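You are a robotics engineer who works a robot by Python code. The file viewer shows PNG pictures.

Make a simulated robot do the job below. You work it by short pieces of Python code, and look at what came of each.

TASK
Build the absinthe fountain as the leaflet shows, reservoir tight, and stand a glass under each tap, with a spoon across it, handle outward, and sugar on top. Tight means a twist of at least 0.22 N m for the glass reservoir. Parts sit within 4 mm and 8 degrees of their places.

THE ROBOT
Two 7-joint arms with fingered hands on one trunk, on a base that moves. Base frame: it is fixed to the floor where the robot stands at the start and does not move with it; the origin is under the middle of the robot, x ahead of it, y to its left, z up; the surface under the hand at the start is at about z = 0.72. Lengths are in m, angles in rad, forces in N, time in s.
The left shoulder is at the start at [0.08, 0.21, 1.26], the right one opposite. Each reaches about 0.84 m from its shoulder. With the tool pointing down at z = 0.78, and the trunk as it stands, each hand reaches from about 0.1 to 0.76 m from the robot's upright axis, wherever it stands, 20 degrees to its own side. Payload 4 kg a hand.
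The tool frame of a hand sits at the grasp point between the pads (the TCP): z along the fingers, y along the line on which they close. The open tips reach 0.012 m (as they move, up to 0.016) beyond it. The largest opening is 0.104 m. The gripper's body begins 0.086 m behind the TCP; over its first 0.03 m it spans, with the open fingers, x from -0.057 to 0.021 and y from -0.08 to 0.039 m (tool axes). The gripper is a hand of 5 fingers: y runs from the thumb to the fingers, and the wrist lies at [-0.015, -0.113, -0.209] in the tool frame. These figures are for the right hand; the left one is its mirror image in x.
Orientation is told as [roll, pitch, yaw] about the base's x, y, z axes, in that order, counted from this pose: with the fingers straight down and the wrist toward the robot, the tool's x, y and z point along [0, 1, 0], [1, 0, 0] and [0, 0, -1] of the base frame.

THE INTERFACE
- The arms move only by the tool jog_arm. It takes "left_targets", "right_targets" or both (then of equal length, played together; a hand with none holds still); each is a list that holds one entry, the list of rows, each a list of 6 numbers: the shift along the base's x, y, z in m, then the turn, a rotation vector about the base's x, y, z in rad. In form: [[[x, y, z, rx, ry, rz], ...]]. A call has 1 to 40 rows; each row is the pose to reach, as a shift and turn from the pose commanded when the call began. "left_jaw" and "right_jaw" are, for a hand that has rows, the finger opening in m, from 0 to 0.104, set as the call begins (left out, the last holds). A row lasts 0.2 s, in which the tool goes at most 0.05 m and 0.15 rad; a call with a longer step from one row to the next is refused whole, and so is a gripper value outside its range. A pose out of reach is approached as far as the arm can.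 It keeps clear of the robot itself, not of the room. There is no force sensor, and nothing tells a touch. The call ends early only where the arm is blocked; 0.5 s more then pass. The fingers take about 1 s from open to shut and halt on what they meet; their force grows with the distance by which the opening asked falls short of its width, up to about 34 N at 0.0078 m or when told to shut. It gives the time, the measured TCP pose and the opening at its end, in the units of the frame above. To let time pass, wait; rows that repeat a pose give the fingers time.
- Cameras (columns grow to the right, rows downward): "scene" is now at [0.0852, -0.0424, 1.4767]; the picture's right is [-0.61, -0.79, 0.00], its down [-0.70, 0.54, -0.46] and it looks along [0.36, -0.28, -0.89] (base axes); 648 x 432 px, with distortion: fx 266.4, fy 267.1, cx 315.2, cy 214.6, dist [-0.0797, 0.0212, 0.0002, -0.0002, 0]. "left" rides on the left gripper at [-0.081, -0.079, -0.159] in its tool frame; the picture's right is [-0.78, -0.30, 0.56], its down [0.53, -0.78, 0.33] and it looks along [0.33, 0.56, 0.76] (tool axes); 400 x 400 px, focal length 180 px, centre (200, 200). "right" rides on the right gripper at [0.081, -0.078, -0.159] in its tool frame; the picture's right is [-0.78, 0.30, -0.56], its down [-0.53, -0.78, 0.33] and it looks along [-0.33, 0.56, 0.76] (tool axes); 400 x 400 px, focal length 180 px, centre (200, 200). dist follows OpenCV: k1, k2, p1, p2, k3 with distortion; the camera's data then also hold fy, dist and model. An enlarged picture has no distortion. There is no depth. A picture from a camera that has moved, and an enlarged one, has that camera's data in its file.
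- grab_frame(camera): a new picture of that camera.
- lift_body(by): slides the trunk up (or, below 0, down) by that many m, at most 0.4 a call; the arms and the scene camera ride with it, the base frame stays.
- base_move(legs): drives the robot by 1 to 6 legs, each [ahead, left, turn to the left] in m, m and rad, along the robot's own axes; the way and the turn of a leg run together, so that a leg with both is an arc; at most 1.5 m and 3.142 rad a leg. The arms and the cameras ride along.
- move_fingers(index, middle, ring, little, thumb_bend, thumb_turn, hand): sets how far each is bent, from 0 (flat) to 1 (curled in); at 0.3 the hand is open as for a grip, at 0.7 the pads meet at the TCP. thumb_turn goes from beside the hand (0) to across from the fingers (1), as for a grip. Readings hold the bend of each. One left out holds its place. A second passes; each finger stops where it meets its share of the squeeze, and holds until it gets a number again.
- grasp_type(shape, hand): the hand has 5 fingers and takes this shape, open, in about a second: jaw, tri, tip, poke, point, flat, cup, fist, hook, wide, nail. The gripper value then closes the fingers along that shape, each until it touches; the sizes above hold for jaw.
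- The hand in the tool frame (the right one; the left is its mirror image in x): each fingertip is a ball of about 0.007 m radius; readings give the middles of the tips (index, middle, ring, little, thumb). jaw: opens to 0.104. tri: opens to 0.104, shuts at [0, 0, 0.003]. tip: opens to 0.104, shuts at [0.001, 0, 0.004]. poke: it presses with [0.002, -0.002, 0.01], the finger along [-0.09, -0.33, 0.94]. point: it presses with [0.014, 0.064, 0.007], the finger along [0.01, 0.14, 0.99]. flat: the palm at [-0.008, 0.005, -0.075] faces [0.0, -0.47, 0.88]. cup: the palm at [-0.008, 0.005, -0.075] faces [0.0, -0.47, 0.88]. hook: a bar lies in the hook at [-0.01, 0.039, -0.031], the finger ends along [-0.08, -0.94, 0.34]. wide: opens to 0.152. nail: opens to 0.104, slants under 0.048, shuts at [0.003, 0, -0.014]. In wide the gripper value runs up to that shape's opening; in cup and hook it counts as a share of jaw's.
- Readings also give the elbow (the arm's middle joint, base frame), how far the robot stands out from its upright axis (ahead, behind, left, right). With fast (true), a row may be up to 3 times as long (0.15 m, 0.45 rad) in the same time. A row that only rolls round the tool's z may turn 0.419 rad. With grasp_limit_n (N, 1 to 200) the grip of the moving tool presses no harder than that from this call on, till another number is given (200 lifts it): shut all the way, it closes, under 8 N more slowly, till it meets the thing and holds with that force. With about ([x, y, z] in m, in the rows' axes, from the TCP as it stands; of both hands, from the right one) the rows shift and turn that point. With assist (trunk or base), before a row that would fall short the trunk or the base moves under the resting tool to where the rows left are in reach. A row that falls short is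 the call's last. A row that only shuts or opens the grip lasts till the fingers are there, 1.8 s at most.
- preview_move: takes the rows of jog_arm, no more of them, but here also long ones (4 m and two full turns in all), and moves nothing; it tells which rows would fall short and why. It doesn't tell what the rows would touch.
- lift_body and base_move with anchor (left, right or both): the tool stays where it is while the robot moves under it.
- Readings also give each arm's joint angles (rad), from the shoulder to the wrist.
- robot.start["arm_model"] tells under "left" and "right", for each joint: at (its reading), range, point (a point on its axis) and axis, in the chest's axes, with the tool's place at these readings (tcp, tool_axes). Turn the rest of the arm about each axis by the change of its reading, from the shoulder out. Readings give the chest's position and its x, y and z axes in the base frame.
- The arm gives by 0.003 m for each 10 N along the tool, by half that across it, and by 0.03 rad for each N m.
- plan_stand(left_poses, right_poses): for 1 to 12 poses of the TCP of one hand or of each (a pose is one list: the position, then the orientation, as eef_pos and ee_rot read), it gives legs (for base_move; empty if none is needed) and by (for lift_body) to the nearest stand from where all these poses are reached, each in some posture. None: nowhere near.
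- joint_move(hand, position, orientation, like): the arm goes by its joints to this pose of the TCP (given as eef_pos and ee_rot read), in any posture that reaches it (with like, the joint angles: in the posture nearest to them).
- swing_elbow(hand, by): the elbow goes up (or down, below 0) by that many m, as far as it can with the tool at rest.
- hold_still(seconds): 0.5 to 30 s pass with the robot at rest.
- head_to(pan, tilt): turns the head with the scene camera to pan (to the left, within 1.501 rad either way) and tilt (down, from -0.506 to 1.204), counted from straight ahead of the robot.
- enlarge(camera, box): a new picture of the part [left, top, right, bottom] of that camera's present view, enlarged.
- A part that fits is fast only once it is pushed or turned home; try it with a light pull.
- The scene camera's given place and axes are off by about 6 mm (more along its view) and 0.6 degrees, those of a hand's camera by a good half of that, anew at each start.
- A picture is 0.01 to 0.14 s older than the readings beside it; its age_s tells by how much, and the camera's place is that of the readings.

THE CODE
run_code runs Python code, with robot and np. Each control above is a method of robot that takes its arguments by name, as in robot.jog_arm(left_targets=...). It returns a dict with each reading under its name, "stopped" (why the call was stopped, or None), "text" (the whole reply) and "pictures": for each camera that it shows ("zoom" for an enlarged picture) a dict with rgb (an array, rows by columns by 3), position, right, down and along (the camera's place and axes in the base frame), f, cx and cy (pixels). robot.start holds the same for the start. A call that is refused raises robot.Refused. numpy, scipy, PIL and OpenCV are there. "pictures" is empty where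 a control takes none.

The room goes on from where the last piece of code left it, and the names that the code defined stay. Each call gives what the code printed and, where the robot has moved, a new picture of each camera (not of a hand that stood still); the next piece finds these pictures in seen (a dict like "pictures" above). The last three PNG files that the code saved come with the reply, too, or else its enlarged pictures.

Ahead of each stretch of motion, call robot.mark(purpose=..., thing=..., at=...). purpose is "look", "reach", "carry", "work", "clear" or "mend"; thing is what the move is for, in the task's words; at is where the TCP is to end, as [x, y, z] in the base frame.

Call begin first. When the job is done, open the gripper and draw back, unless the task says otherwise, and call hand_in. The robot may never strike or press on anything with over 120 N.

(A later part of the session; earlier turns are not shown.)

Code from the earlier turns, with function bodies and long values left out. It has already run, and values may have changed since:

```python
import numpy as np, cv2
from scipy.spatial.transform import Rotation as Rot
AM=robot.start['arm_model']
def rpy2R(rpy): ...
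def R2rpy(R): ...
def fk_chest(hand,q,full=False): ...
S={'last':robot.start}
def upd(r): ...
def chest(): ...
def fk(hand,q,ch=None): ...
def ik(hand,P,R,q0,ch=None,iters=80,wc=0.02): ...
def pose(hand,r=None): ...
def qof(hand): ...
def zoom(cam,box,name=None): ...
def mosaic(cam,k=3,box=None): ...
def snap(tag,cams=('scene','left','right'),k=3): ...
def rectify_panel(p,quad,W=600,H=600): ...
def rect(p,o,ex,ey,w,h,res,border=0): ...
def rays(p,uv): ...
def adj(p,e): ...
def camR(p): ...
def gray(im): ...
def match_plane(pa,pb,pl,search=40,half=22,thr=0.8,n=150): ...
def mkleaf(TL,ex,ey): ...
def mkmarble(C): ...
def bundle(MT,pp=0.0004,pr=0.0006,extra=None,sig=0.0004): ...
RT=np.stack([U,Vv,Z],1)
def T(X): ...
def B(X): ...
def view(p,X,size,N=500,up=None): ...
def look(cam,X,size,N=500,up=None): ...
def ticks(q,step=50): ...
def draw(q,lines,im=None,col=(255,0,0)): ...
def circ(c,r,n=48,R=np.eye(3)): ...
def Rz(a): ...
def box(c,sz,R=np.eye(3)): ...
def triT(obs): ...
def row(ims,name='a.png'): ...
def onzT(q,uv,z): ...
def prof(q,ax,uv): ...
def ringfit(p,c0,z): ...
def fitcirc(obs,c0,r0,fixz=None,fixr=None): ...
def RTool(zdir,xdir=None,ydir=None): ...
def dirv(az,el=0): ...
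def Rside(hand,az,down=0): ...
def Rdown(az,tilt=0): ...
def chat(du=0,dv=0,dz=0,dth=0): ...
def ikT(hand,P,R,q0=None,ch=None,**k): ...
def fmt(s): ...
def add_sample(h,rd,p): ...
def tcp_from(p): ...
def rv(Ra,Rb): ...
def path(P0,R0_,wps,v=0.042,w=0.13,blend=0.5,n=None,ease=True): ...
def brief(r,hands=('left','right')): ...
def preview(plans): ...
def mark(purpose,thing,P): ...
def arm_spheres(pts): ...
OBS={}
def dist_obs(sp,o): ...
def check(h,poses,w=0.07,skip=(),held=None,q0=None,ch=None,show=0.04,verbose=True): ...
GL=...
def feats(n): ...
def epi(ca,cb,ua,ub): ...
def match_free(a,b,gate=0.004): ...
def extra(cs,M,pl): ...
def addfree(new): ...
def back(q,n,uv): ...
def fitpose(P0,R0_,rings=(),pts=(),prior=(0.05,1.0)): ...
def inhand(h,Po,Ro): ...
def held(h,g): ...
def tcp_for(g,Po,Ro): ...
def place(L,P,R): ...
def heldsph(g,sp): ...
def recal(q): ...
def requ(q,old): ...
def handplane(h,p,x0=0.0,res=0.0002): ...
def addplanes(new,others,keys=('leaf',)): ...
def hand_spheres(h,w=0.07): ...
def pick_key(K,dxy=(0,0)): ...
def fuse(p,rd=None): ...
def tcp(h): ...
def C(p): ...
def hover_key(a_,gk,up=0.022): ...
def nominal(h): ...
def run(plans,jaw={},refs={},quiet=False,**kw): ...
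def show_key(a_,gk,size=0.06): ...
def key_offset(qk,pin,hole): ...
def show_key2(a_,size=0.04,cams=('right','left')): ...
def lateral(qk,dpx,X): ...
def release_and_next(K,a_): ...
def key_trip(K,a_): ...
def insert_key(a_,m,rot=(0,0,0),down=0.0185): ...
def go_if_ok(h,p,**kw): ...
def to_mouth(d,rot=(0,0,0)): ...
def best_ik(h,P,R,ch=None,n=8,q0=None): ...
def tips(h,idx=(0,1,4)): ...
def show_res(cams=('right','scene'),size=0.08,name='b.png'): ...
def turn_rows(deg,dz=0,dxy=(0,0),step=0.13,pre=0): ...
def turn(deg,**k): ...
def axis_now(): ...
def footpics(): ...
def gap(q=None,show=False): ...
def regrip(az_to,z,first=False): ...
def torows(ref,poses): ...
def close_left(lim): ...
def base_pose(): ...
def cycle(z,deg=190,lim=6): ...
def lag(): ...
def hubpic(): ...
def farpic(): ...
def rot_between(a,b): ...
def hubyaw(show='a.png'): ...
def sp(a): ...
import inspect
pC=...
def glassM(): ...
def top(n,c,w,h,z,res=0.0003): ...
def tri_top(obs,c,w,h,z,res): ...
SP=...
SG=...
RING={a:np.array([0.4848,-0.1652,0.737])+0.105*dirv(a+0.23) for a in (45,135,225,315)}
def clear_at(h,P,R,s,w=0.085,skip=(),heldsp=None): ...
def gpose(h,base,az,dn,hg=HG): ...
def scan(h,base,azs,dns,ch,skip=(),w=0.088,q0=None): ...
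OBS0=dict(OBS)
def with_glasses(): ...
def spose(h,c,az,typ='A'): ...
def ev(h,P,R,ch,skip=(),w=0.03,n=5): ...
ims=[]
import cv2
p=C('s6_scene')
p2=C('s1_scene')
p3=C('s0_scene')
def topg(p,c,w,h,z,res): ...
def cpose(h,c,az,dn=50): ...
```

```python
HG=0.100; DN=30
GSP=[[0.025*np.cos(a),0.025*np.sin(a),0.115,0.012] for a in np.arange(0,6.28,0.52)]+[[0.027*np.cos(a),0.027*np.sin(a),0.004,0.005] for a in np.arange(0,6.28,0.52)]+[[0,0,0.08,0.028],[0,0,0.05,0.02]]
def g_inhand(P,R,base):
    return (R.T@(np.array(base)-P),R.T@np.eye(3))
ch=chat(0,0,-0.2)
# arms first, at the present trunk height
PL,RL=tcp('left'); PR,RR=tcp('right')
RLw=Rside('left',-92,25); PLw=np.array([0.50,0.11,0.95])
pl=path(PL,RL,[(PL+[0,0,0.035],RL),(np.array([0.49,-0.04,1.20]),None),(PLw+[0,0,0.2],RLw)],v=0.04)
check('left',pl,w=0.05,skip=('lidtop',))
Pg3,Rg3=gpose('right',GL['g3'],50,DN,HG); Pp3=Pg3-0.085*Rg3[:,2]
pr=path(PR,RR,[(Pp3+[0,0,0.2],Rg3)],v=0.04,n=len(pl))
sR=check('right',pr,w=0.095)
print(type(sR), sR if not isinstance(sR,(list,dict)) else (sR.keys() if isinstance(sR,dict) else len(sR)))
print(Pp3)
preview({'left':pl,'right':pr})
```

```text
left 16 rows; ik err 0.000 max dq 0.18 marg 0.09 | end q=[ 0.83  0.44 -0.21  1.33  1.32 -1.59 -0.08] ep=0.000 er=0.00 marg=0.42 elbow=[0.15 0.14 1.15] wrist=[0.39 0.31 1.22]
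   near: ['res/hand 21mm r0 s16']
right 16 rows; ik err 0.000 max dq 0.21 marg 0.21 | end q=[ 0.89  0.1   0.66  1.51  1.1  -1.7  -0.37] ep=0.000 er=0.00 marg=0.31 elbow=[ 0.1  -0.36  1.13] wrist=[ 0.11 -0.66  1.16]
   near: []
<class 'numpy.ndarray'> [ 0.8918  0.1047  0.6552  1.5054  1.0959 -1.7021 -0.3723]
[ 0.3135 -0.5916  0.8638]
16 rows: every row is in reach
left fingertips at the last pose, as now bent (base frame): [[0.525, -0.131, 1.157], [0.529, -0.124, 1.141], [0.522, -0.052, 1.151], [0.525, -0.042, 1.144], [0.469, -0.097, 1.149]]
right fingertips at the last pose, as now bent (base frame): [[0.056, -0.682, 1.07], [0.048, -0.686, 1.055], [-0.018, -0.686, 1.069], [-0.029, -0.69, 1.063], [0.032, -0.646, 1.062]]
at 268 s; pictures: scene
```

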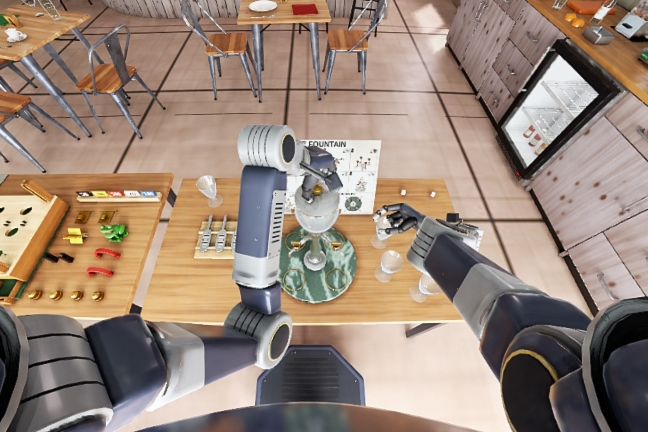

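```python
def glass_trip(h,g,ring,az0,az1,via=None,lift=0.043,hover=0.018):
    Pg,Rg=gpose(h,g,az0,DN,HG); Pt,Rt=gpose(h,ring,az1,DN,HG)
    wps=[(Pg+[0,0,lift*0.8],Rg)]
    for v_ in (via or []): wps.append((np.array([v_[0],v_[1],Pg[2]+lift]),None))
    wps+=[(Pt+[0,0,hover+0.008],Rt),(Pt+[0,0,hover],Rt)]
    return Pg,Rg,Pt,Rt,path(Pg,Rg,wps,v=0.032)
def simchain(plan,q,ch,h='right'):
    O=dict(OBS)
    Pprev=None
    for k,a,az0,az1,via,back in plan:
        Pg,Rg,Pt,Rt,pc=glass_trip(h,GL[k],RING[a],az0,az1,via)
        Pp=Pg-0.085*Rg[:,2]
        if Pprev is not None:
            print('-> to',k); q=check(h,path(*Pprev,wps+[(Pp,Rg)],v=0.04),w=0.095,q0=q,ch=ch)
        print('grasp',k); q=check(h,path(Pp,Rg,[(Pg,Rg)],v=0.03),w=0.095,q0=q,ch=ch,skip=(k,))
        OBS.pop(k)
        print('carry'); q=check(h,pc,w=0.066,q0=q,ch=ch,held=heldsph(g_inhand(Pg,Rg,[*GL[k],0.7195]),GSP),skip=('table',))
        print('open');q=check(h,[(Pt,Rt)],w=0.09,q0=q,ch=ch)
        OBS['G%d'%a]=('cyl',RING[a][:2].copy(),0.037,0.737,0.864)
        Pprev=(Pt,Rt); wps=[(Pt-0.075*Rt[:,2],Rt)]+[(np.array(b),None) for b in back]
    OBS.clear(); OBS.update(O); return q
plan=[('g3',135,50,50,[(0.33,-0.40),(0.36,-0.2)],[(0.30,-0.30,0.90)]),('g1',225,70,75,[],[]),('g2',315,80,85,[],[])]
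q=simchain(plan,sR,chat(0,0,-0.2))
```

```text
grasp g3
right 5 rows; ik err 0.000 max dq 0.10 marg 0.33 | end q=[ 0.72 -0.09  0.52  1.51  1.22 -1.36 -0.39] ep=0.000 er=0.00 marg=0.65 elbow=[ 0.05 -0.32  0.93] wrist=[ 0.15 -0.61  0.91]
   near: []
carry
right 18 rows; ik err 0.000 max dq 0.16 marg 0.25 | end q=[ 0.89 -0.89 -0.9   1.72  0.56 -0.05 -0.06] ep=0.000 er=0.00 marg=0.26 elbow=[-0.08 -0.18  1.05] wrist=[ 0.2  -0.17  0.95]
   near: ['marble/held 13mm r17 s13', 'g1/hand 28mm r6 s4', 'g1/held 29mm r4 s14', 'dome/held 30mm r15 s24', 'column/hand 31mm r15 s1']
open
right 1 rows; ik err 0.000 max dq 0.06 marg 0.33 | end q=[ 0.86 -0.82 -0.9   1.66  0.59 -0.   -0.03] ep=0.000 er=0.00 marg=0.33 elbow=[-0.08 -0.2   1.04] wrist=[ 0.2  -0.17  0.93]
   near: ['column/hand 22mm r0 s1']
-> to g1
right 14 rows; ik err 0.000 max dq 0.83 marg 0.02 | end q=[-1.22 -1.07  1.02  1.5  -0.51  0.58  2.48] ep=0.000 er=0.00 marg=0.08 elbow=[-0.03 -0.6   1.09] wrist=[ 0.24 -0.62  0.96]
   near: ['G135/hand 9mm r0 s16', 'g1/hand 12mm r10 s4', 'column/hand 20mm r0 s1', 'spout225/hand 36mm r3 s2']
grasp g1
right 5 rows; ik err 0.000 max dq 0.07 marg 0.10 | end q=[-1.33 -0.94  0.92  1.49 -0.39  0.39  2.3 ] ep=0.000 er=0.00 marg=0.21 elbow=[ 0.01 -0.6   1.06] wrist=[ 0.26 -0.55  0.91]
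   near: ['g2/hand 36mm r4 s0']
carry
right 9 rows; ik err 0.000 max dq 0.15 marg 0.11 | end q=[-1.36 -0.78  0.72  1.84  0.25 -0.09  1.5 ] ep=0.000 er=0.00 marg=0.38 elbow=[ 0.02 -0.57  1.03] wrist=[ 0.25 -0.4   0.95]
   near: ['marble/held 13mm r8 s13', 'dome/held 32mm r8 s14']
open
right 1 rows; ik err 0.000 max dq 0.07 marg 0.40 | end q=[-1.35 -0.75  0.7   1.78  0.29 -0.05  1.44] ep=0.000 er=0.00 marg=0.40 elbow=[ 0.02 -0.57  1.02] wrist=[ 0.25 -0.4   0.93]
   near: []
-> to g2
right 11 rows; ik err 0.002 max dq 0.44 marg 0.02 | end q=[-1.85 -0.94  1.57  0.93 -0.78  0.86  2.67] ep=0.002 er=0.01 marg=0.02 elbow=[ 0.13 -0.6   1.05] wrist=[ 0.41 -0.65  0.96]
   near: ['g2/hand 3mm r7 s4', 'G225/hand 9mm r0 s16']
grasp g2
right 5 rows; ik err 0.022 max dq 0.30 marg 0.02 | end q=[-1.85 -0.74  1.61  1.03 -1.04  0.71  2.77] ep=0.022 er=0.07 marg=0.02 elbow=[ 0.12 -0.56  1.01] wrist=[ 0.4  -0.58  0.91]
   near: []
carry
right 9 rows; ik err 0.062 max dq 0.41 marg 0.02 | end q=[-1.85 -0.7   1.28  1.35 -1.15  0.33  2.98] ep=0.062 er=0.08 marg=0.02 elbow=[ 0.12 -0.55  1.  ] wrist=[ 0.38 -0.44  0.91]
   near: ['marble/held 13mm r8 s13', 'dome/held 34mm r8 s17']
open
right 1 rows; ik err 0.053 max dq 0.31 marg 0.02 | end q=[-1.85 -0.45  1.57  1.27 -1.46  0.57  2.98] ep=0.053 er=0.06 marg=0.02 elbow=[ 0.1  -0.49  0.96] wrist=[ 0.39 -0.44  0.9 ]
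   near: []
at 268 s; pictures: none, as the robot has not moved
```

```python
plan=[('g3',135,35,35,[(0.325,-0.40),(0.35,-0.2)],[(0.29,-0.30,0.90),(0.33,-0.45,0.9)]),('g1',225,55,55,[],[(0.44,-0.44,0.91)]),('g2',315,70,80,[],[])]
for du,dv,dz in [(-0.12,0,-0.27),(-0.15,0.04,-0.3)]:
    print('=====',du,dv,dz)
    Pg3,Rg3=gpose('right',GL['g3'],plan[0][2],DN,HG); Pp3=Pg3-0.085*Rg3[:,2]
    pr=path(PR,RR,[(Pp3-[du,dv,dz],Rg3)],v=0.04,n=len(pl))
    sR=check('right',pr,w=0.095)
    q=simchain(plan,sR,chat(du,dv,dz))
```

```text
===== -0.12 0 -0.27
right 16 rows; ik err 0.000 max dq 0.21 marg 0.25 | end q=[ 0.07 -0.02  1.01  1.84  0.99 -1.16  0.18] ep=0.000 er=0.00 marg=0.73 elbow=[ 0.07 -0.34  1.13] wrist=[ 0.2  -0.59  1.23]
   near: []
grasp g3
right 5 rows; ik err 0.000 max dq 0.10 marg 0.74 | end q=[-0.06 -0.07  0.83  1.72  0.92 -0.82  0.26] ep=0.000 er=0.00 marg=0.84 elbow=[-0.07 -0.35  0.86] wrist=[ 0.14 -0.55  0.91]
   near: []
carry
right 18 rows; ik err 0.000 max dq 0.35 marg 0.43 | end q=[ 1.33 -0.64 -1.66  1.56 -1.35 -0.61  2.03] ep=0.000 er=0.00 marg=0.51 elbow=[-0.1  -0.19  0.92] wrist=[ 0.19 -0.11  0.95]
   near: ['marble/held 13mm r17 s13', 'dome/held 31mm r15 s24', 'g1/held 32mm r4 s14', 'column/hand 37mm r16 s1', 'g1/hand 39mm r6 s0']
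open
right 1 rows; ik err 0.000 max dq 0.08 marg 0.53 | end q=[ 1.33 -0.62 -1.65  1.51 -1.39 -0.59  2.11] ep=0.000 er=0.00 marg=0.53 elbow=[-0.1  -0.2   0.92] wrist=[ 0.19 -0.11  0.93]
   near: ['column/hand 27mm r0 s0']
-> to g1
right 16 rows; ik err 0.000 max dq 0.27 marg 0.26 | end q=[-0.01  0.2   0.85  1.68  0.88 -1.28  0.09] ep=0.000 er=0.00 marg=0.73 elbow=[ 0.01 -0.34  0.86] wrist=[ 0.19 -0.57  0.96]
   near: ['G135/hand 9mm r0 s16', 'column/hand 28mm r0 s0']
grasp g1
right 5 rows; ik err 0.000 max dq 0.09 marg 0.76 | end q=[-0.18  0.14  0.76  1.58  0.87 -0.96  0.13] ep=0.000 er=0.00 marg=0.99 elbow=[-0.01 -0.34  0.86] wrist=[ 0.23 -0.51  0.91]
   near: []
carry
right 9 rows; ik err 0.000 max dq 0.17 marg 0.69 | end q=[-0.55 -0.07  0.41  1.86  0.19 -0.64  1.07] ep=0.000 er=0.00 marg=0.70 elbow=[-0.08 -0.37  0.86] wrist=[ 0.21 -0.33  0.95]
   near: ['marble/held 13mm r8 s13', 'dome/held 33mm r8 s15']
open
right 1 rows; ik err 0.000 max dq 0.06 marg 0.75 | end q=[-0.55 -0.09  0.41  1.81  0.2  -0.58  1.06] ep=0.000 er=0.00 marg=0.75 elbow=[-0.08 -0.38  0.86] wrist=[ 0.21 -0.33  0.93]
   near: []
-> to g2
right 11 rows; ik err 0.000 max dq 0.27 marg 0.58 | end q=[ 0.32  0.8   0.6   0.86  0.73 -1.29 -0.22] ep=0.000 er=0.00 marg=0.72 elbow=[ 0.16 -0.41  0.94] wrist=[ 0.37 -0.63  0.96]
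   near: ['G225/hand 9mm r0 s16']
grasp g2
right 5 rows; ik err 0.000 max dq 0.06 marg 0.73 | end q=[ 0.17  0.74  0.59  0.8   0.78 -1.1  -0.25] ep=0.000 er=0.00 marg=0.77 elbow=[ 0.15 -0.38  0.93] wrist=[ 0.39 -0.56  0.91]
   near: []
carry
right 9 rows; ik err 0.000 max dq 0.06 marg 0.79 | end q=[-0.15  0.66  0.49  1.03  0.76 -1.03  0.01] ep=0.000 er=0.00 marg=0.98 elbow=[ 0.13 -0.32  0.91] wrist=[ 0.41 -0.41  0.95]
   near: ['marble/held 13mm r8 s13', 'dome/held 33mm r8 s17']
open
right 1 rows; ik err 0.000 max dq 0.05 marg 0.95 | end q=[-0.15  0.65  0.49  0.98  0.79 -1.   -0.05] ep=0.000 er=0.00 marg=0.95 elbow=[ 0.13 -0.33  0.91] wrist=[ 0.41 -0.41  0.93]
   near: []
===== -0.15 0.04 -0.3
right 16 rows; ik err 0.000 max dq 0.19 marg 0.24 | end q=[ 0.47  0.24  0.69  1.74  0.85 -1.32  0.18] ep=0.000 er=0.00 marg=0.69 elbow=[ 0.14 -0.37  1.13] wrist=[ 0.23 -0.63  1.26]
   near: []
grasp g3
right 5 rows; ik err 0.000 max dq 0.09 marg 0.72 | end q=[ 0.31  0.17  0.6   1.64  0.81 -1.01  0.24] ep=0.000 er=0.00 marg=0.92 elbow=[-0.03 -0.32  0.83] wrist=[ 0.14 -0.55  0.91]
   near: []
carry
right 18 rows; ik err 0.000 max dq 0.21 marg 0.43 | end q=[-0.37  0.26 -0.38  1.65 -0.8  -1.12  2.18] ep=0.000 er=0.00 marg=0.82 elbow=[-0.01 -0.3   0.84] wrist=[ 0.19 -0.11  0.95]
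   near: ['marble/held 13mm r17 s13', 'dome/held 31mm r15 s24', 'g1/held 32mm r4 s14', 'column/hand 37mm r16 s1', 'g1/hand 39mm r6 s0']
open
right 1 rows; ik err 0.000 max dq 0.05 marg 0.78 | end q=[-0.41  0.24 -0.33  1.61 -0.83 -1.07  2.22] ep=0.000 er=0.00 marg=0.78 elbow=[-0.02 -0.3   0.83] wrist=[ 0.19 -0.11  0.93]
   near: ['column/hand 27mm r0 s0']
-> to g1
right 16 rows; ik err 0.000 max dq 0.26 marg 0.24 | end q=[ 0.21  0.41  0.73  1.56  0.79 -1.39  0.08] ep=0.000 er=0.00 marg=0.62 elbow=[ 0.04 -0.33  0.85] wrist=[ 0.19 -0.57  0.96]
   near: ['G135/hand 9mm r0 s16', 'column/hand 28mm r0 s0']
grasp g1
right 5 rows; ik err 0.000 max dq 0.08 marg 0.65 | end q=[ 0.09  0.32  0.59  1.48  0.81 -1.09  0.13] ep=0.000 er=0.00 marg=0.91 elbow=[ 0.01 -0.32  0.84] wrist=[ 0.23 -0.51  0.91]
   near: []
carry
right 9 rows; ik err 0.000 max dq 0.12 marg 0.71 | end q=[-0.32  0.08  0.38  1.84  0.38 -0.81  0.82] ep=0.000 er=0.00 marg=0.72 elbow=[-0.07 -0.31  0.83] wrist=[ 0.21 -0.33  0.95]
   near: ['marble/held 13mm r8 s13', 'dome/held 33mm r8 s15']
open
right 1 rows; ik err 0.000 max dq 0.06 marg 0.76 | end q=[-0.32  0.05  0.38  1.8   0.4  -0.75  0.79] ep=0.000 er=0.00 marg=0.76 elbow=[-0.07 -0.31  0.83] wrist=[ 0.21 -0.33  0.93]
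   near: []
-> to g2
right 11 rows; ik err 0.000 max dq 0.31 marg 0.55 | end q=[ 0.48  0.99  0.42  0.59  0.8  -1.23 -0.23] ep=0.000 er=0.00 marg=0.55 elbow=[ 0.15 -0.42  0.95] wrist=[ 0.37 -0.63  0.96]
   near: ['G225/hand 9mm r0 s16']
grasp g2
right 5 rows; ik err 0.000 max dq 0.05 marg 0.54 | end q=[ 0.34  0.91  0.42  0.57  0.84 -1.07 -0.25] ep=0.000 er=0.00 marg=0.54 elbow=[ 0.15 -0.39  0.93] wrist=[ 0.39 -0.56  0.91]
   near: []
carry
right 9 rows; ik err 0.000 max dq 0.08 marg 0.56 | end q=[ 0.03  0.79  0.33  0.89  0.81 -1.06  0.02] ep=0.000 er=0.00 marg=0.86 elbow=[ 0.13 -0.32  0.9 ] wrist=[ 0.41 -0.41  0.95]
   near: ['marble/held 13mm r8 s13', 'dome/held 33mm r8 s17']
open
right 1 rows; ik err 0.000 max dq 0.05 marg 0.81 | end q=[ 0.03  0.78  0.33  0.85  0.84 -1.03 -0.04] ep=0.000 er=0.00 marg=0.81 elbow=[ 0.13 -0.32  0.9 ] wrist=[ 0.41 -0.41  0.93]
   near: []
at 268 s; pictures: none, as the robot has not moved
```

```python
dS=np.array([-0.14,0.02,-0.28])
PL,RL=tcp('left'); PR,RR=tcp('right')
RLw=Rside('left',-85,25); PLw=np.array([0.45,0.13,0.94])
pl=path(PL,RL,[(PL+[0,0,0.04],RL),(np.array([0.52,-0.05,1.215]),None),(PLw-dS,RLw)],v=0.04)
qL=check('left',pl,w=0.05,skip=('lidtop',))
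Pg3,Rg3=gpose('right',GL['g3'],35,DN,HG); Pp3=Pg3-0.095*Rg3[:,2]
pr=path(PR,RR,[(Pp3-dS,Rg3)],v=0.04,n=len(pl))
qR=check('right',pr,w=0.095)
print(np.round([x[0] for x in pl],3)); print(Pp3)
for f_ in (0.5,1.0):
    ch=chat(dS[0]*f_,dS[1]*f_,0)
    check('left',[(PLw-dS+[dS[0]*f_,dS[1]*f_,0],RLw)],q0=qL,ch=ch,show=0.1); check('right',[(Pp3-dS+[dS[0]*f_,dS[1]*f_,0],Rg3)],q0=qR,ch=ch,w=0.095,show=0.1)
check('left',[(PLw,RLw)],q0=qL,ch=chat(*dS),show=0.1); check('right',[(Pp3,Rg3)],q0=qR,ch=chat(*dS),w=0.095,show=0.1)
preview({'left':pl,'right':pr})
```

```text
left 17 rows; ik err 0.000 max dq 0.15 marg 0.11 | end q=[ 0.53  0.65  0.05  1.25  1.15 -1.5   0.1 ] ep=0.000 er=0.00 marg=0.51 elbow=[0.23 0.14 1.18] wrist=[0.46 0.3  1.29]
   near: ['res/hand 20mm r0 s16']
right 17 rows; ik err 0.000 max dq 0.19 marg 0.24 | end q=[ 0.33  0.15  0.84  1.78  0.9  -1.29  0.15] ep=0.000 er=0.00 marg=0.72 elbow=[ 0.11 -0.35  1.13] wrist=[ 0.21 -0.62  1.24]
   near: []
[[ 0.485 -0.163  1.167]
 [ 0.487 -0.156  1.187]
 [ 0.495 -0.131  1.202]
 [ 0.506 -0.096  1.208]
 [ 0.516 -0.064  1.213]
 [ 0.524 -0.04   1.215]
 [ 0.531 -0.024  1.216]
 [ 0.538 -0.009  1.216]
 [ 0.544  0.006  1.217]
 [ 0.551  0.021  1.217]
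 [ 0.558  0.036  1.218]
 [ 0.564  0.051  1.218]
 [ 0.571  0.066  1.219]
 [ 0.577  0.081  1.219]
 [ 0.584  0.096  1.22 ]
 [ 0.588  0.106  1.22 ]
 [ 0.59   0.11   1.22 ]]
[ 0.2929 -0.5818  0.8688]
left 1 rows; ik err 0.000 max dq 0.09 marg 0.54 | end q=[ 0.58  0.65 -0.04  1.25  1.19 -1.47  0.12] ep=0.000 er=0.00 marg=0.54 elbow=[0.15 0.16 1.18] wrist=[0.39 0.31 1.29]
   near: []
right 1 rows; ik err 0.000 max dq 0.00 marg 0.72 | end q=[ 0.33  0.15  0.84  1.78  0.9  -1.29  0.15] ep=0.000 er=0.00 marg=0.72 elbow=[ 0.04 -0.34  1.13] wrist=[ 0.14 -0.61  1.24]
   near: []
left 1 rows; ik err 0.000 max dq 0.09 marg 0.54 | end q=[ 0.58  0.65 -0.04  1.25  1.19 -1.47  0.12] ep=0.000 er=0.00 marg=0.54 elbow=[0.08 0.17 1.18] wrist=[0.32 0.32 1.29]
   near: []
right 1 rows; ik err 0.000 max dq 0.00 marg 0.72 | end q=[ 0.33  0.15  0.84  1.78  0.9  -1.29  0.15] ep=0.000 er=0.00 marg=0.72 elbow=[-0.03 -0.33  1.13] wrist=[ 0.07 -0.6   1.24]
   near: []
left 1 rows; ik err 0.000 max dq 0.09 marg 0.54 | end q=[ 0.58  0.65 -0.04  1.25  1.19 -1.47  0.12] ep=0.000 er=0.00 marg=0.54 elbow=[0.08 0.17 0.9 ] wrist=[0.32 0.32 1.01]
   near: []
right 1 rows; ik err 0.000 max dq 0.00 marg 0.72 | end q=[ 0.33  0.15  0.84  1.78  0.9  -1.29  0.15] ep=0.000 er=0.00 marg=0.72 elbow=[-0.03 -0.33  0.85] wrist=[ 0.07 -0.6   0.96]
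   near: ['g3/hand 56mm r0 s16']
17 rows: every row is in reach
left fingertips at the last pose, as now bent (base frame): [[0.61, -0.165, 1.227], [0.612, -0.158, 1.211], [0.597, -0.087, 1.221], [0.598, -0.077, 1.214], [0.55, -0.139, 1.219]]
right fingertips at the last pose, as now bent (base frame): [[0.155, -0.745, 1.155], [0.147, -0.746, 1.14], [0.083, -0.73, 1.154], [0.072, -0.731, 1.148], [0.142, -0.703, 1.147]]
at 268 s; pictures: scene
```

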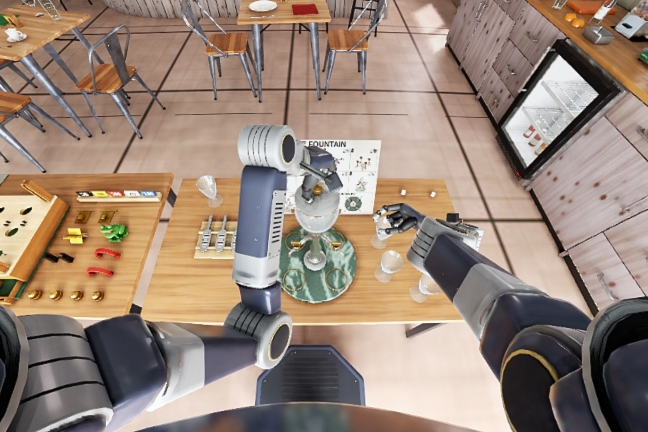

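```python
mark('reach','glass',Pg3)
r=run({'left':pl,'right':pr},jaw={'right':0.098,'left':0.098})
ims=[topg(C(n),(-0.2,-0.15),1.4,1.2,0.0,0.003) for n in ('s8_left','s7_left','s1_right','s4_right')]
row(ims,'e.png')
```

```text
t 271.9 left [0.5896 0.1098 1.2199] w 0.0966 err mm [-0.4 -0.2 -0.1] deg [0.2 0.2 0.1] q [-0.06  1.    1.26  1.26  0.3  -1.87 -0.3 ]
t 271.9 right [ 0.4339 -0.6007  1.1487] w 0.0965 err mm [ 1.   1.1 -0. ] deg [ 0.1 -0.2  0.2] q [ 0.1   1.18  2.01  1.79 -0.01 -1.78 -0.78]
at 272 s; pictures: scene, right, left, e.png
```

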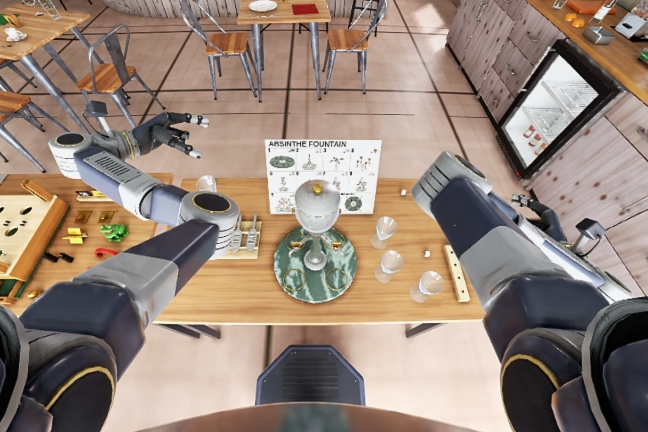

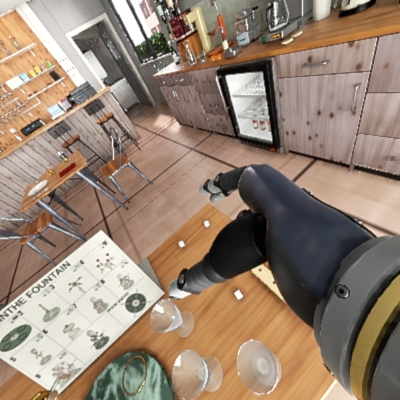

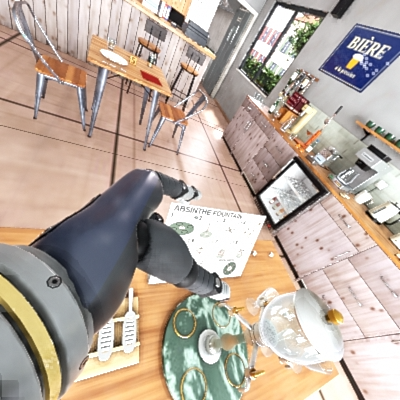

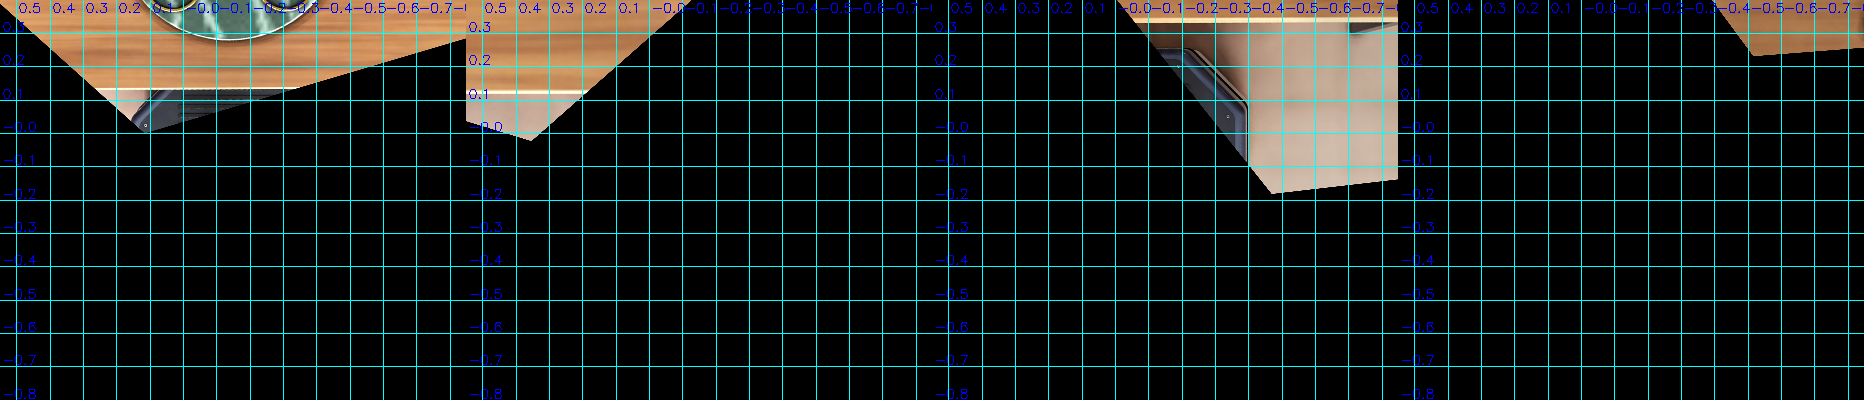

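```python
brief(S['last'])
snap('s9',cams=('scene',),k=3)
PL,RL=tcp('left'); PR,RR=tcp('right')
for f_,dz in ((1,0),(1,dS[2])):
    d=np.array([dS[0]*f_,dS[1]*f_,dz]); ch=chat(*d)
    check('left',[(PL+d,RL)],ch=ch,show=0.15); check('right',[(PR+d,RR)],ch=ch,w=0.095,show=0.15)
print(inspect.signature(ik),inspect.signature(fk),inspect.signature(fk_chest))
import dis
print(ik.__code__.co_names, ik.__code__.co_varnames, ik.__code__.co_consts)
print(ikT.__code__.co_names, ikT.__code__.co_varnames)
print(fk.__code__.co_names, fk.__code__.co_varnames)
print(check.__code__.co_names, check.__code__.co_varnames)
```

```text
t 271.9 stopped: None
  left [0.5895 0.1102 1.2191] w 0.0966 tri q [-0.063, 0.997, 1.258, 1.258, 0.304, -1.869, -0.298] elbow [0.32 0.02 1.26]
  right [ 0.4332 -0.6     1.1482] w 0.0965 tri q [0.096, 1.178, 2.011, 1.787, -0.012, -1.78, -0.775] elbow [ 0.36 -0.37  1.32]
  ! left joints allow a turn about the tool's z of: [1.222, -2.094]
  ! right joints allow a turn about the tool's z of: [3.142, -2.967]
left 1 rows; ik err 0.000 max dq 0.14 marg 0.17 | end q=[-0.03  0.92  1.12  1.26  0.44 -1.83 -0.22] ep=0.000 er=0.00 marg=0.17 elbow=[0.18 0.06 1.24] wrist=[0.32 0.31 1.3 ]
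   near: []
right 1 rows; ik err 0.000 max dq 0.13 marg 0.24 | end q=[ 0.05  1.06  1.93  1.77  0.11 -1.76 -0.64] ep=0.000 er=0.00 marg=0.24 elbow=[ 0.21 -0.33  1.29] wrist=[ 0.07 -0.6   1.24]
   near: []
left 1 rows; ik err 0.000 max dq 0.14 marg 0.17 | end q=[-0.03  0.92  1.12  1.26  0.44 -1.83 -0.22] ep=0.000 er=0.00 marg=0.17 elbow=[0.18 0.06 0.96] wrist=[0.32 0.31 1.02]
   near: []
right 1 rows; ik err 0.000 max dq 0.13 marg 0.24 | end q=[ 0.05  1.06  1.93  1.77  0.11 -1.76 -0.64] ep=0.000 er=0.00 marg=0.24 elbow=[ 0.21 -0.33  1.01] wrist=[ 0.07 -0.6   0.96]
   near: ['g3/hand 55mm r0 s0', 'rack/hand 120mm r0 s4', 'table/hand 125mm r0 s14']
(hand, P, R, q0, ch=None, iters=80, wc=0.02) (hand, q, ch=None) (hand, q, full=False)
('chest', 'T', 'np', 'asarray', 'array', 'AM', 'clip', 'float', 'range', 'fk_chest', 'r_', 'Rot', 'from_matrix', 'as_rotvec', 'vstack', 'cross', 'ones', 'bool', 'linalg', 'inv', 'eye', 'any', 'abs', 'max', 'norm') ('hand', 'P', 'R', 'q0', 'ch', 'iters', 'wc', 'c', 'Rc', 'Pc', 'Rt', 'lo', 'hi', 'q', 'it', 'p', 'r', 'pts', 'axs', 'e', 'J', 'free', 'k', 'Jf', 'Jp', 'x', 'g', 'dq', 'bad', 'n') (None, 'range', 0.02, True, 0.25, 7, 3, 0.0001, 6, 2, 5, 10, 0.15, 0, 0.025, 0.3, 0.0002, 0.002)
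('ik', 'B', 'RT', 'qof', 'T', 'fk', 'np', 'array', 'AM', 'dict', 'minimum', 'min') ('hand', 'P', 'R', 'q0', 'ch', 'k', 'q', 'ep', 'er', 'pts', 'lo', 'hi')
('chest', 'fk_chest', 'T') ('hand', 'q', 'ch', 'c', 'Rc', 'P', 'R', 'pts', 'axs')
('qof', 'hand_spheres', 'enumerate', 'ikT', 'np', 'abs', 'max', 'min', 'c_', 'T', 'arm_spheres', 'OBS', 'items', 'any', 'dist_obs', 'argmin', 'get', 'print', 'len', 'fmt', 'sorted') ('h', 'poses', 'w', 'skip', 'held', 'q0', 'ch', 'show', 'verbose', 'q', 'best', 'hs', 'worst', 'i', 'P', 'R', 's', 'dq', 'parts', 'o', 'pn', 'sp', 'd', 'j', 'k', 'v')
at 272 s; pictures: 1496_zoom.png, 1497_zoom.png, 1498_zoom.png
```

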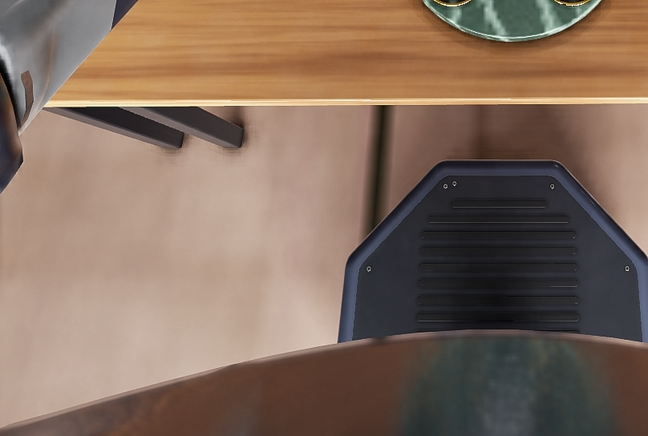

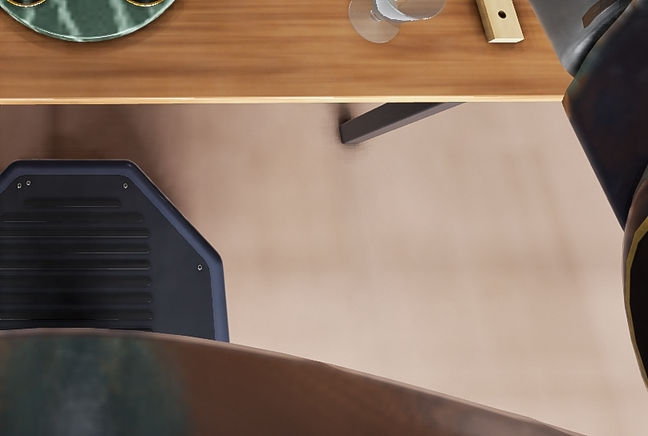

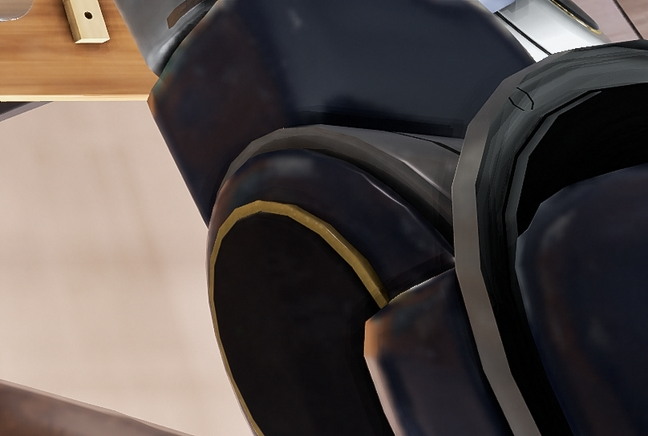

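```python
cases=[('left',[-0.859,0.59,0.564,1.747,-0.103,-1.63,-0.37],pl,[-0.063,0.997,1.258,1.258,0.304,-1.869,-0.298]),
('right',[0.166,0.815,1.805,0.55,-0.199,-1.681,-1.044],pr,[0.096,1.178,2.011,1.787,-0.012,-1.78,-0.775]),
('left',[0.83,0.6,0.99,0.26,0.17,-0.83,-1.98],pC,[-0.83,0.65,0.52,1.77,-0.12,-1.72,-0.37])]
for wc in (0.02,0.005,0.0):
    for h,q0,pp,q1 in cases:
        q=np.array(q0)
        for P,R in pp: s=ikT(h,P,R,q,None,wc=wc); q=s['q']
        print(wc,h,np.round(q,2),'real',q1,'ep %.4f'%s['ep'])
```

```text
0.02 left [ 0.95  0.74 -0.68  1.25  1.53 -1.22  0.18] real [-0.063, 0.997, 1.258, 1.258, 0.304, -1.869, -0.298] ep 0.0000
0.02 right [ 0.89  0.11  0.23  1.78  0.95 -1.23  0.2 ] real [0.096, 1.178, 2.011, 1.787, -0.012, -1.78, -0.775] ep 0.0000
0.02 left [ 0.43  1.23 -1.41  1.75  0.86 -1.27  0.68] real [-0.83, 0.65, 0.52, 1.77, -0.12, -1.72, -0.37] ep 0.0000
0.005 left [ 0.95  0.74 -0.68  1.25  1.53 -1.22  0.18] real [-0.063, 0.997, 1.258, 1.258, 0.304, -1.869, -0.298] ep 0.0000
0.005 right [ 0.89  0.11  0.23  1.78  0.95 -1.23  0.2 ] real [0.096, 1.178, 2.011, 1.787, -0.012, -1.78, -0.775] ep 0.0000
0.005 left [ 0.43  1.23 -1.41  1.75  0.86 -1.27  0.68] real [-0.83, 0.65, 0.52, 1.77, -0.12, -1.72, -0.37] ep 0.0000
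0.0 left [ 0.95  0.74 -0.68  1.25  1.53 -1.22  0.18] real [-0.063, 0.997, 1.258, 1.258, 0.304, -1.869, -0.298] ep 0.0000
0.0 right [ 0.89  0.11  0.23  1.78  0.95 -1.23  0.2 ] real [0.096, 1.178, 2.011, 1.787, -0.012, -1.78, -0.775] ep 0.0000
0.0 left [ 0.43  1.23 -1.41  1.75  0.86 -1.27  0.68] real [-0.83, 0.65, 0.52, 1.77, -0.12, -1.72, -0.37] ep 0.0000
at 272 s; pictures: none, as the robot has not moved
```

```python
print(np.array(RT).round(3))
print(fk_chest('left',np.array(cases[0][1]),True)[0], len(fk_chest('left',np.array(cases[0][1]),True)))
def ik2(h,P,R,q0,ch=None,W=np.ones(7),iters=30):
    c,Rc=ch if ch is not None else chest()
    Pc=Rc.T@(B(P)-c); Rt=Rc.T@RB@R
    lo,hi=np.array(AM[h]['range']).T; q=np.array(q0,float)
    for it in range(iters):
        p,r_,pts,axs=fk_chest(h,q,True)
        e=np.r_[Pc-p,0.25*Rot.from_matrix(Rt@r_.T).as_rotvec()]
        if np.linalg.norm(e)<1e-5: break
        J=np.vstack([np.cross(axs,p-np.array(pts)).T,0.25*np.array(axs).T])
        Wi=W.copy()
        for k in range(3):
            Jw=J*Wi; dq=Wi*(J.T@np.linalg.solve(Jw@J.T+1e-5*np.eye(6),e))
            m=np.abs(dq).max(); dq*=min(1,0.1/m) if m>0 else 1
            bad=((q+dq<lo+0.03)&(dq<0))|((q+dq>hi-0.03)&(dq>0))
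            if not bad.any(): break
            Wi[bad]=0
        q=q+dq
    return q,np.linalg.norm(e)
RB=np.array([B(np.eye(3)[i]) for i in range(3)]).T
for W in (np.ones(7),np.array([1,1,1,1,.3,.3,.3]),np.array([.3,.3,.3,1,1,1,1])):
    for h,q0,pp,q1 in cases:
        q=np.array(q0)
        for P,R in pp: q,e=ik2(h,P,R,q,None,W.astype(float))
        print(W,h,np.round(q,2),'real',q1,'e %.4f'%e)
```

```text
[[ 0.909  0.417  0.   ]
 [-0.417  0.909  0.   ]
 [ 0.     0.     1.   ]]
[ 0.4806 -0.0123 -0.2694] 4
[1. 1. 1. 1. 1. 1. 1.] left [-0.07  1.01  1.27  1.25  0.29 -1.86 -0.31] real [-0.063, 0.997, 1.258, 1.258, 0.304, -1.869, -0.298] e 0.0000
[1. 1. 1. 1. 1. 1. 1.] right [ 0.1   1.18  2.01  1.78 -0.02 -1.77 -0.77] real [0.096, 1.178, 2.011, 1.787, -0.012, -1.78, -0.775] e 0.0000
[1. 1. 1. 1. 1. 1. 1.] left [-0.81  0.65  0.48  1.75 -0.12 -1.71 -0.34] real [-0.83, 0.65, 0.52, 1.77, -0.12, -1.72, -0.37] e 0.0000
[1.  1.  1.  1.  0.3 0.3 0.3] left [-0.09  1.1   1.41  1.25  0.13 -1.88 -0.4 ] real [-0.063, 0.997, 1.258, 1.258, 0.304, -1.869, -0.298] e 0.0000
[1.  1.  1.  1.  0.3 0.3 0.3] right [ 0.16  1.29  2.09  1.78 -0.15 -1.76 -0.9 ] real [0.096, 1.178, 2.011, 1.787, -0.012, -1.78, -0.775] e 0.0000
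[1.  1.  1.  1.  0.3 0.3 0.3] left [-1.13  0.86  0.98  1.75 -0.4  -1.63 -0.63] real [-0.83, 0.65, 0.52, 1.77, -0.12, -1.72, -0.37] e 0.0000
[0.3 0.3 0.3 1.  1.  1.  1. ] left [-0.03  0.92  1.12  1.25  0.44 -1.83 -0.22] real [-0.063, 0.997, 1.258, 1.258, 0.304, -1.869, -0.298] e 0.0000
[0.3 0.3 0.3 1.  1.  1.  1. ] right [ 0.03  1.02  1.9   1.78  0.15 -1.76 -0.6 ] real [0.096, 1.178, 2.011, 1.787, -0.012, -1.78, -0.775] e 0.0000
[0.3 0.3 0.3 1.  1.  1.  1. ] left [-0.64  0.61  0.26  1.75 -0.01 -1.72 -0.24] real [-0.83, 0.65, 0.52, 1.77, -0.12, -1.72, -0.37] e 0.0000
at 272 s; pictures: none, as the robot has not moved
```

```python
ikT_old=ikT
def ikT(hand,P,R,q0=None,ch=None,**k):
    q,e=ik2(hand,P,R,qof(hand) if q0 is None else q0,ch,iters=k.get('iters',60))
    Pp,Rr,pts,axs=fk_chest(hand,q,True); c,Rc=ch if ch is not None else chest()
    pts=np.array([T(c+Rc@x) for x in pts]); lo,hi=np.array(AM[hand]['range']).T
    return dict(q=q,ep=float(np.linalg.norm(T(c+Rc@Pp)-P)),er=float(np.linalg.norm(rv(R,RB.T@Rc@Rr))),elbow=pts[3],wrist=pts[5],marg=float(np.minimum(q-lo,hi-q).min()),pts=pts)
s=ikT('right',*tcp('right')); print(fmt(s), T(S['last']['right_elbow']))
plan=[('g3',135,35,35,[(0.325,-0.40),(0.35,-0.2)],[(0.29,-0.30,0.90),(0.33,-0.45,0.9)]),('g1',225,55,55,[],[(0.44,-0.44,0.91)]),('g2',315,70,80,[],[])]
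q=simchain(plan,qof('right'),chat(*dS))
```

```text
q=[ 0.1   1.18  2.01  1.77 -0.02 -1.77 -0.77] ep=0.000 er=0.00 marg=0.24 elbow=[ 0.36 -0.37  1.32] wrist=[ 0.21 -0.62  1.24] [ 0.3601 -0.369   1.322 ]
grasp g3
right 5 rows; ik err 0.000 max dq 0.08 marg 0.29 | end q=[-0.1   1.19  2.16  1.66  0.07 -1.49 -0.84] ep=0.000 er=0.00 marg=0.41 elbow=[ 0.22 -0.29  1.05] wrist=[ 0.14 -0.55  0.91]
   near: []
carry
right 18 rows; ik err 0.000 max dq 0.18 marg 0.04 | end q=[-1.36  1.58  2.38  1.59  1.28 -0.41 -1.68] ep=0.000 er=0.00 marg=0.19 elbow=[-0.01 -0.04  1.16] wrist=[ 0.19 -0.11  0.95]
   near: ['marble/held 13mm r17 s13', 'dome/held 31mm r15 s24', 'g1/held 32mm r4 s14', 'column/hand 37mm r16 s1', 'g1/hand 39mm r6 s0']
open
right 1 rows; ik err 0.000 max dq 0.05 marg 0.17 | end q=[-1.35  1.53  2.39  1.55  1.32 -0.43 -1.69] ep=0.000 er=0.00 marg=0.17 elbow=[-0.01 -0.04  1.15] wrist=[ 0.19 -0.11  0.93]
   near: ['column/hand 27mm r0 s0']
-> to g1
right 16 rows; ik err 0.000 max dq 0.17 marg 0.04 | end q=[-0.2   1.03  1.79  1.6   0.12 -1.67 -0.57] ep=0.000 er=0.00 marg=0.33 elbow=[ 0.19 -0.27  1.  ] wrist=[ 0.19 -0.57  0.96]
   near: ['G135/hand 9mm r0 s16', 'column/hand 28mm r0 s0']
grasp g1
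right 5 rows; ik err 0.000 max dq 0.07 marg 0.36 | end q=[-0.39  1.02  1.91  1.5   0.17 -1.43 -0.62] ep=0.000 er=0.00 marg=0.58 elbow=[ 0.17 -0.22  1.  ] wrist=[ 0.23 -0.51  0.91]
   near: []
carry
right 9 rows; ik err 0.000 max dq 0.11 marg 0.43 | end q=[-1.02  1.23  2.13  1.83  0.23 -1.15 -0.62] ep=0.000 er=0.00 marg=0.43 elbow=[ 0.08 -0.08  1.06] wrist=[ 0.21 -0.33  0.95]
   near: ['marble/held 13mm r8 s13', 'dome/held 33mm r8 s15']
open
right 1 rows; ik err 0.000 max dq 0.05 marg 0.41 | end q=[-1.01  1.2   2.16  1.79  0.28 -1.13 -0.65] ep=0.000 er=0.00 marg=0.41 elbow=[ 0.08 -0.09  1.05] wrist=[ 0.21 -0.33  0.93]
   near: []
-> to g2
right 11 rows; ik err 0.000 max dq 0.30 marg 0.41 | end q=[ 0.22  1.17  1.51  0.68 -0.06 -1.35 -0.54] ep=0.000 er=0.00 marg=0.65 elbow=[ 0.21 -0.38  1.03] wrist=[ 0.37 -0.63  0.96]
   near: ['G225/hand 9mm r0 s16']
grasp g2
right 5 rows; ik err 0.000 max dq 0.05 marg 0.60 | end q=[ 0.09  1.1   1.56  0.64 -0.01 -1.18 -0.58] ep=0.000 er=0.00 marg=0.60 elbow=[ 0.21 -0.34  1.01] wrist=[ 0.4  -0.56  0.91]
   near: []
carry
right 9 rows; ik err 0.000 max dq 0.08 marg 0.63 | end q=[-0.36  1.13  1.59  0.92  0.   -1.22 -0.49] ep=0.000 er=0.00 marg=0.79 elbow=[ 0.19 -0.22  1.02] wrist=[ 0.41 -0.41  0.95]
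   near: ['marble/held 13mm r8 s13', 'dome/held 33mm r8 s17']
open
right 1 rows; ik err 0.000 max dq 0.05 marg 0.82 | end q=[-0.34  1.11  1.6   0.88  0.02 -1.19 -0.52] ep=0.000 er=0.00 marg=0.82 elbow=[ 0.19 -0.23  1.02] wrist=[ 0.41 -0.41  0.93]
   near: []
at 272 s; pictures: none, as the robot has not moved
```

```python
def swing_sim(h,q,by,ch=None,P=None,R=None):
    c,Rc=ch if ch is not None else chest()
    q=np.array(q,float); p0,r0,pts,axs=fk_chest(h,q,True); z0=pts[3][2]
    P=T(c+Rc@p0); R=RB.T@Rc@r0; lo,hi=np.array(AM[h]['range']).T; sg=None; nprev=None
    for i in range(400):
        p,r_,pts,axs=fk_chest(h,q,True)
        if (pts[3][2]-z0)/by>=1: break
        J=np.vstack([np.cross(axs,p-np.array(pts)).T,0.25*np.array(axs).T]); n=np.linalg.svd(J)[2][-1]
        dz=fk_chest(h,q+0.01*n,True)[2][3][2]-pts[3][2]
        if dz*by<0: n=-n
        if nprev is not None and n@nprev<0: break
        nprev=n; qn,_=ik2(h,P,R,q+0.02*n,ch)
        if min((qn-lo).min(),(hi-qn).min())<0.04: break
        q=qn
    return q
for by in (-0.12,-0.16,-0.19,-0.25):
    q=swing_sim('right',qof('right'),by); print(by,fmt(ikT('right',*tcp('right'),q)))
for by in (-0.04,-0.08,-0.15):
    q=swing_sim('left',qof('left'),by); print(by,fmt(ikT('left',*tcp('left'),q)))
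q=simchain(plan,swing_sim('right',qof('right'),-0.19),chat(*dS))
```

```text
-0.12 q=[-0.07  0.7   1.69  1.77  0.47 -1.66 -0.29] ep=0.000 er=0.00 marg=0.35 elbow=[ 0.27 -0.32  1.2 ] wrist=[ 0.21 -0.62  1.24]
-0.16 q=[-0.08  0.48  1.52  1.77  0.66 -1.53 -0.09] ep=0.000 er=0.00 marg=0.47 elbow=[ 0.21 -0.33  1.16] wrist=[ 0.21 -0.62  1.24]
-0.19 q=[ 0.15  0.2   1.07  1.77  0.87 -1.34  0.11] ep=0.000 er=0.00 marg=0.67 elbow=[ 0.13 -0.35  1.13] wrist=[ 0.21 -0.62  1.24]
-0.25 q=[ 1.11  0.11 -0.02  1.77  0.97 -1.21  0.22] ep=0.000 er=0.00 marg=0.75 elbow=[ 0.09 -0.37  1.13] wrist=[ 0.21 -0.62  1.24]
-0.04 q=[ 0.03  0.84  0.96  1.26  0.58 -1.79 -0.14] ep=0.000 er=0.00 marg=0.22 elbow=[0.3  0.05 1.22] wrist=[0.46 0.29 1.3 ]
-0.08 q=[ 0.39  0.67  0.28  1.26  1.02 -1.57  0.07] ep=0.000 er=0.00 marg=0.43 elbow=[0.24 0.12 1.18] wrist=[0.46 0.29 1.3 ]
-0.15 q=[ 0.56  0.65 -0.01  1.26  1.17 -1.48  0.12] ep=0.000 er=0.00 marg=0.53 elbow=[0.22 0.15 1.18] wrist=[0.46 0.29 1.3 ]
grasp g3
right 5 rows; ik err 0.000 max dq 0.10 marg 0.75 | end q=[-0.09  0.1   0.98  1.66  0.84 -0.95  0.19] ep=0.000 er=0.00 marg=0.91 elbow=[-0.04 -0.32  0.85] wrist=[ 0.14 -0.55  0.91]
   near: []
carry
right 18 rows; ik err 0.000 max dq 0.22 marg 0.45 | end q=[-0.33  0.27 -0.52  1.59 -0.83 -1.15  2.3 ] ep=0.000 er=0.00 marg=0.71 elbow=[ 0.   -0.33  0.86] wrist=[ 0.19 -0.11  0.95]
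   near: ['marble/held 13mm r17 s13', 'dome/held 31mm r15 s24', 'g1/held 32mm r4 s14', 'column/hand 37mm r16 s1', 'g1/hand 39mm r6 s0']
open
right 1 rows; ik err 0.000 max dq 0.05 marg 0.66 | end q=[-0.32  0.25 -0.52  1.55 -0.86 -1.11  2.35] ep=0.000 er=0.00 marg=0.66 elbow=[-0.   -0.33  0.85] wrist=[ 0.19 -0.11  0.93]
   near: ['column/hand 27mm r0 s0']
-> to g1
right 16 rows; ik err 0.000 max dq 0.28 marg 0.27 | end q=[ 0.    0.37  0.95  1.6   0.78 -1.38  0.02] ep=0.000 er=0.00 marg=0.63 elbow=[ 0.04 -0.32  0.87] wrist=[ 0.19 -0.57  0.96]
   near: ['G135/hand 9mm r0 s16', 'column/hand 28mm r0 s0']
grasp g1
right 5 rows; ik err 0.000 max dq 0.09 marg 0.66 | end q=[-0.21  0.3   0.92  1.5   0.79 -1.08  0.05] ep=0.000 er=0.00 marg=0.93 elbow=[ 0.01 -0.31  0.86] wrist=[ 0.23 -0.51  0.91]
   near: []
carry
right 9 rows; ik err 0.000 max dq 0.16 marg 0.72 | end q=[-0.73  0.02  0.71  1.83  0.32 -0.72  0.89] ep=0.000 er=0.00 marg=0.74 elbow=[-0.08 -0.33  0.85] wrist=[ 0.21 -0.33  0.95]
   near: ['marble/held 13mm r8 s13', 'dome/held 33mm r8 s15']
open
right 1 rows; ik err 0.000 max dq 0.07 marg 0.78 | end q=[-0.73 -0.01  0.7   1.79  0.34 -0.65  0.88] ep=0.000 er=0.00 marg=0.78 elbow=[-0.08 -0.34  0.85] wrist=[ 0.21 -0.33  0.93]
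   near: []
-> to g2
right 11 rows; ik err 0.000 max dq 0.30 marg 0.63 | end q=[ 0.33  0.96  0.81  0.68  0.53 -1.3  -0.31] ep=0.000 er=0.00 marg=0.65 elbow=[ 0.17 -0.4   0.97] wrist=[ 0.37 -0.63  0.96]
   near: ['G225/hand 9mm r0 s16']
grasp g2
right 5 rows; ik err 0.000 max dq 0.05 marg 0.60 | end q=[ 0.19  0.9   0.83  0.64  0.57 -1.12 -0.35] ep=0.000 er=0.00 marg=0.60 elbow=[ 0.17 -0.37  0.95] wrist=[ 0.4  -0.56  0.91]
   near: []
carry
right 9 rows; ik err 0.000 max dq 0.07 marg 0.63 | end q=[-0.21  0.82  0.79  0.92  0.57 -1.12 -0.13] ep=0.000 er=0.00 marg=0.88 elbow=[ 0.14 -0.28  0.93] wrist=[ 0.41 -0.41  0.95]
   near: ['marble/held 13mm r8 s13', 'dome/held 33mm r8 s17']
open
right 1 rows; ik err 0.000 max dq 0.05 marg 0.84 | end q=[-0.2   0.81  0.8   0.88  0.59 -1.09 -0.18] ep=0.000 er=0.00 marg=0.84 elbow=[ 0.14 -0.28  0.93] wrist=[ 0.41 -0.41  0.93]
   near: []
at 272 s; pictures: none, as the robot has not moved
```

```python
r=upd(robot.swing_elbow(hand='right',by=-0.19)); brief(r,('right',))
r=upd(robot.swing_elbow(hand='left',by=-0.08)); brief(r,('left',))
print(T(np.r_[S['last']['robot x, y, heading'][:2],0]) if 'robot x, y, heading' in S['last'] else list(S['last'].keys()))
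```

```text
t 273.9 stopped: None
  right [ 0.4329 -0.5996  1.1481] w 0.0965 tri q [-0.009, 0.267, 1.285, 1.784, 0.817, -1.398, 0.059] elbow [ 0.15 -0.34  1.14]
t 275.4 stopped: None
  left [0.5902 0.1111 1.2197] w 0.0966 tri q [0.297, 0.688, 0.44, 1.255, 0.935, -1.63, 0.033] elbow [0.25 0.1  1.19]
[ 0.0007 -0.1457  0.    ]
at 275 s; pictures: scene
```

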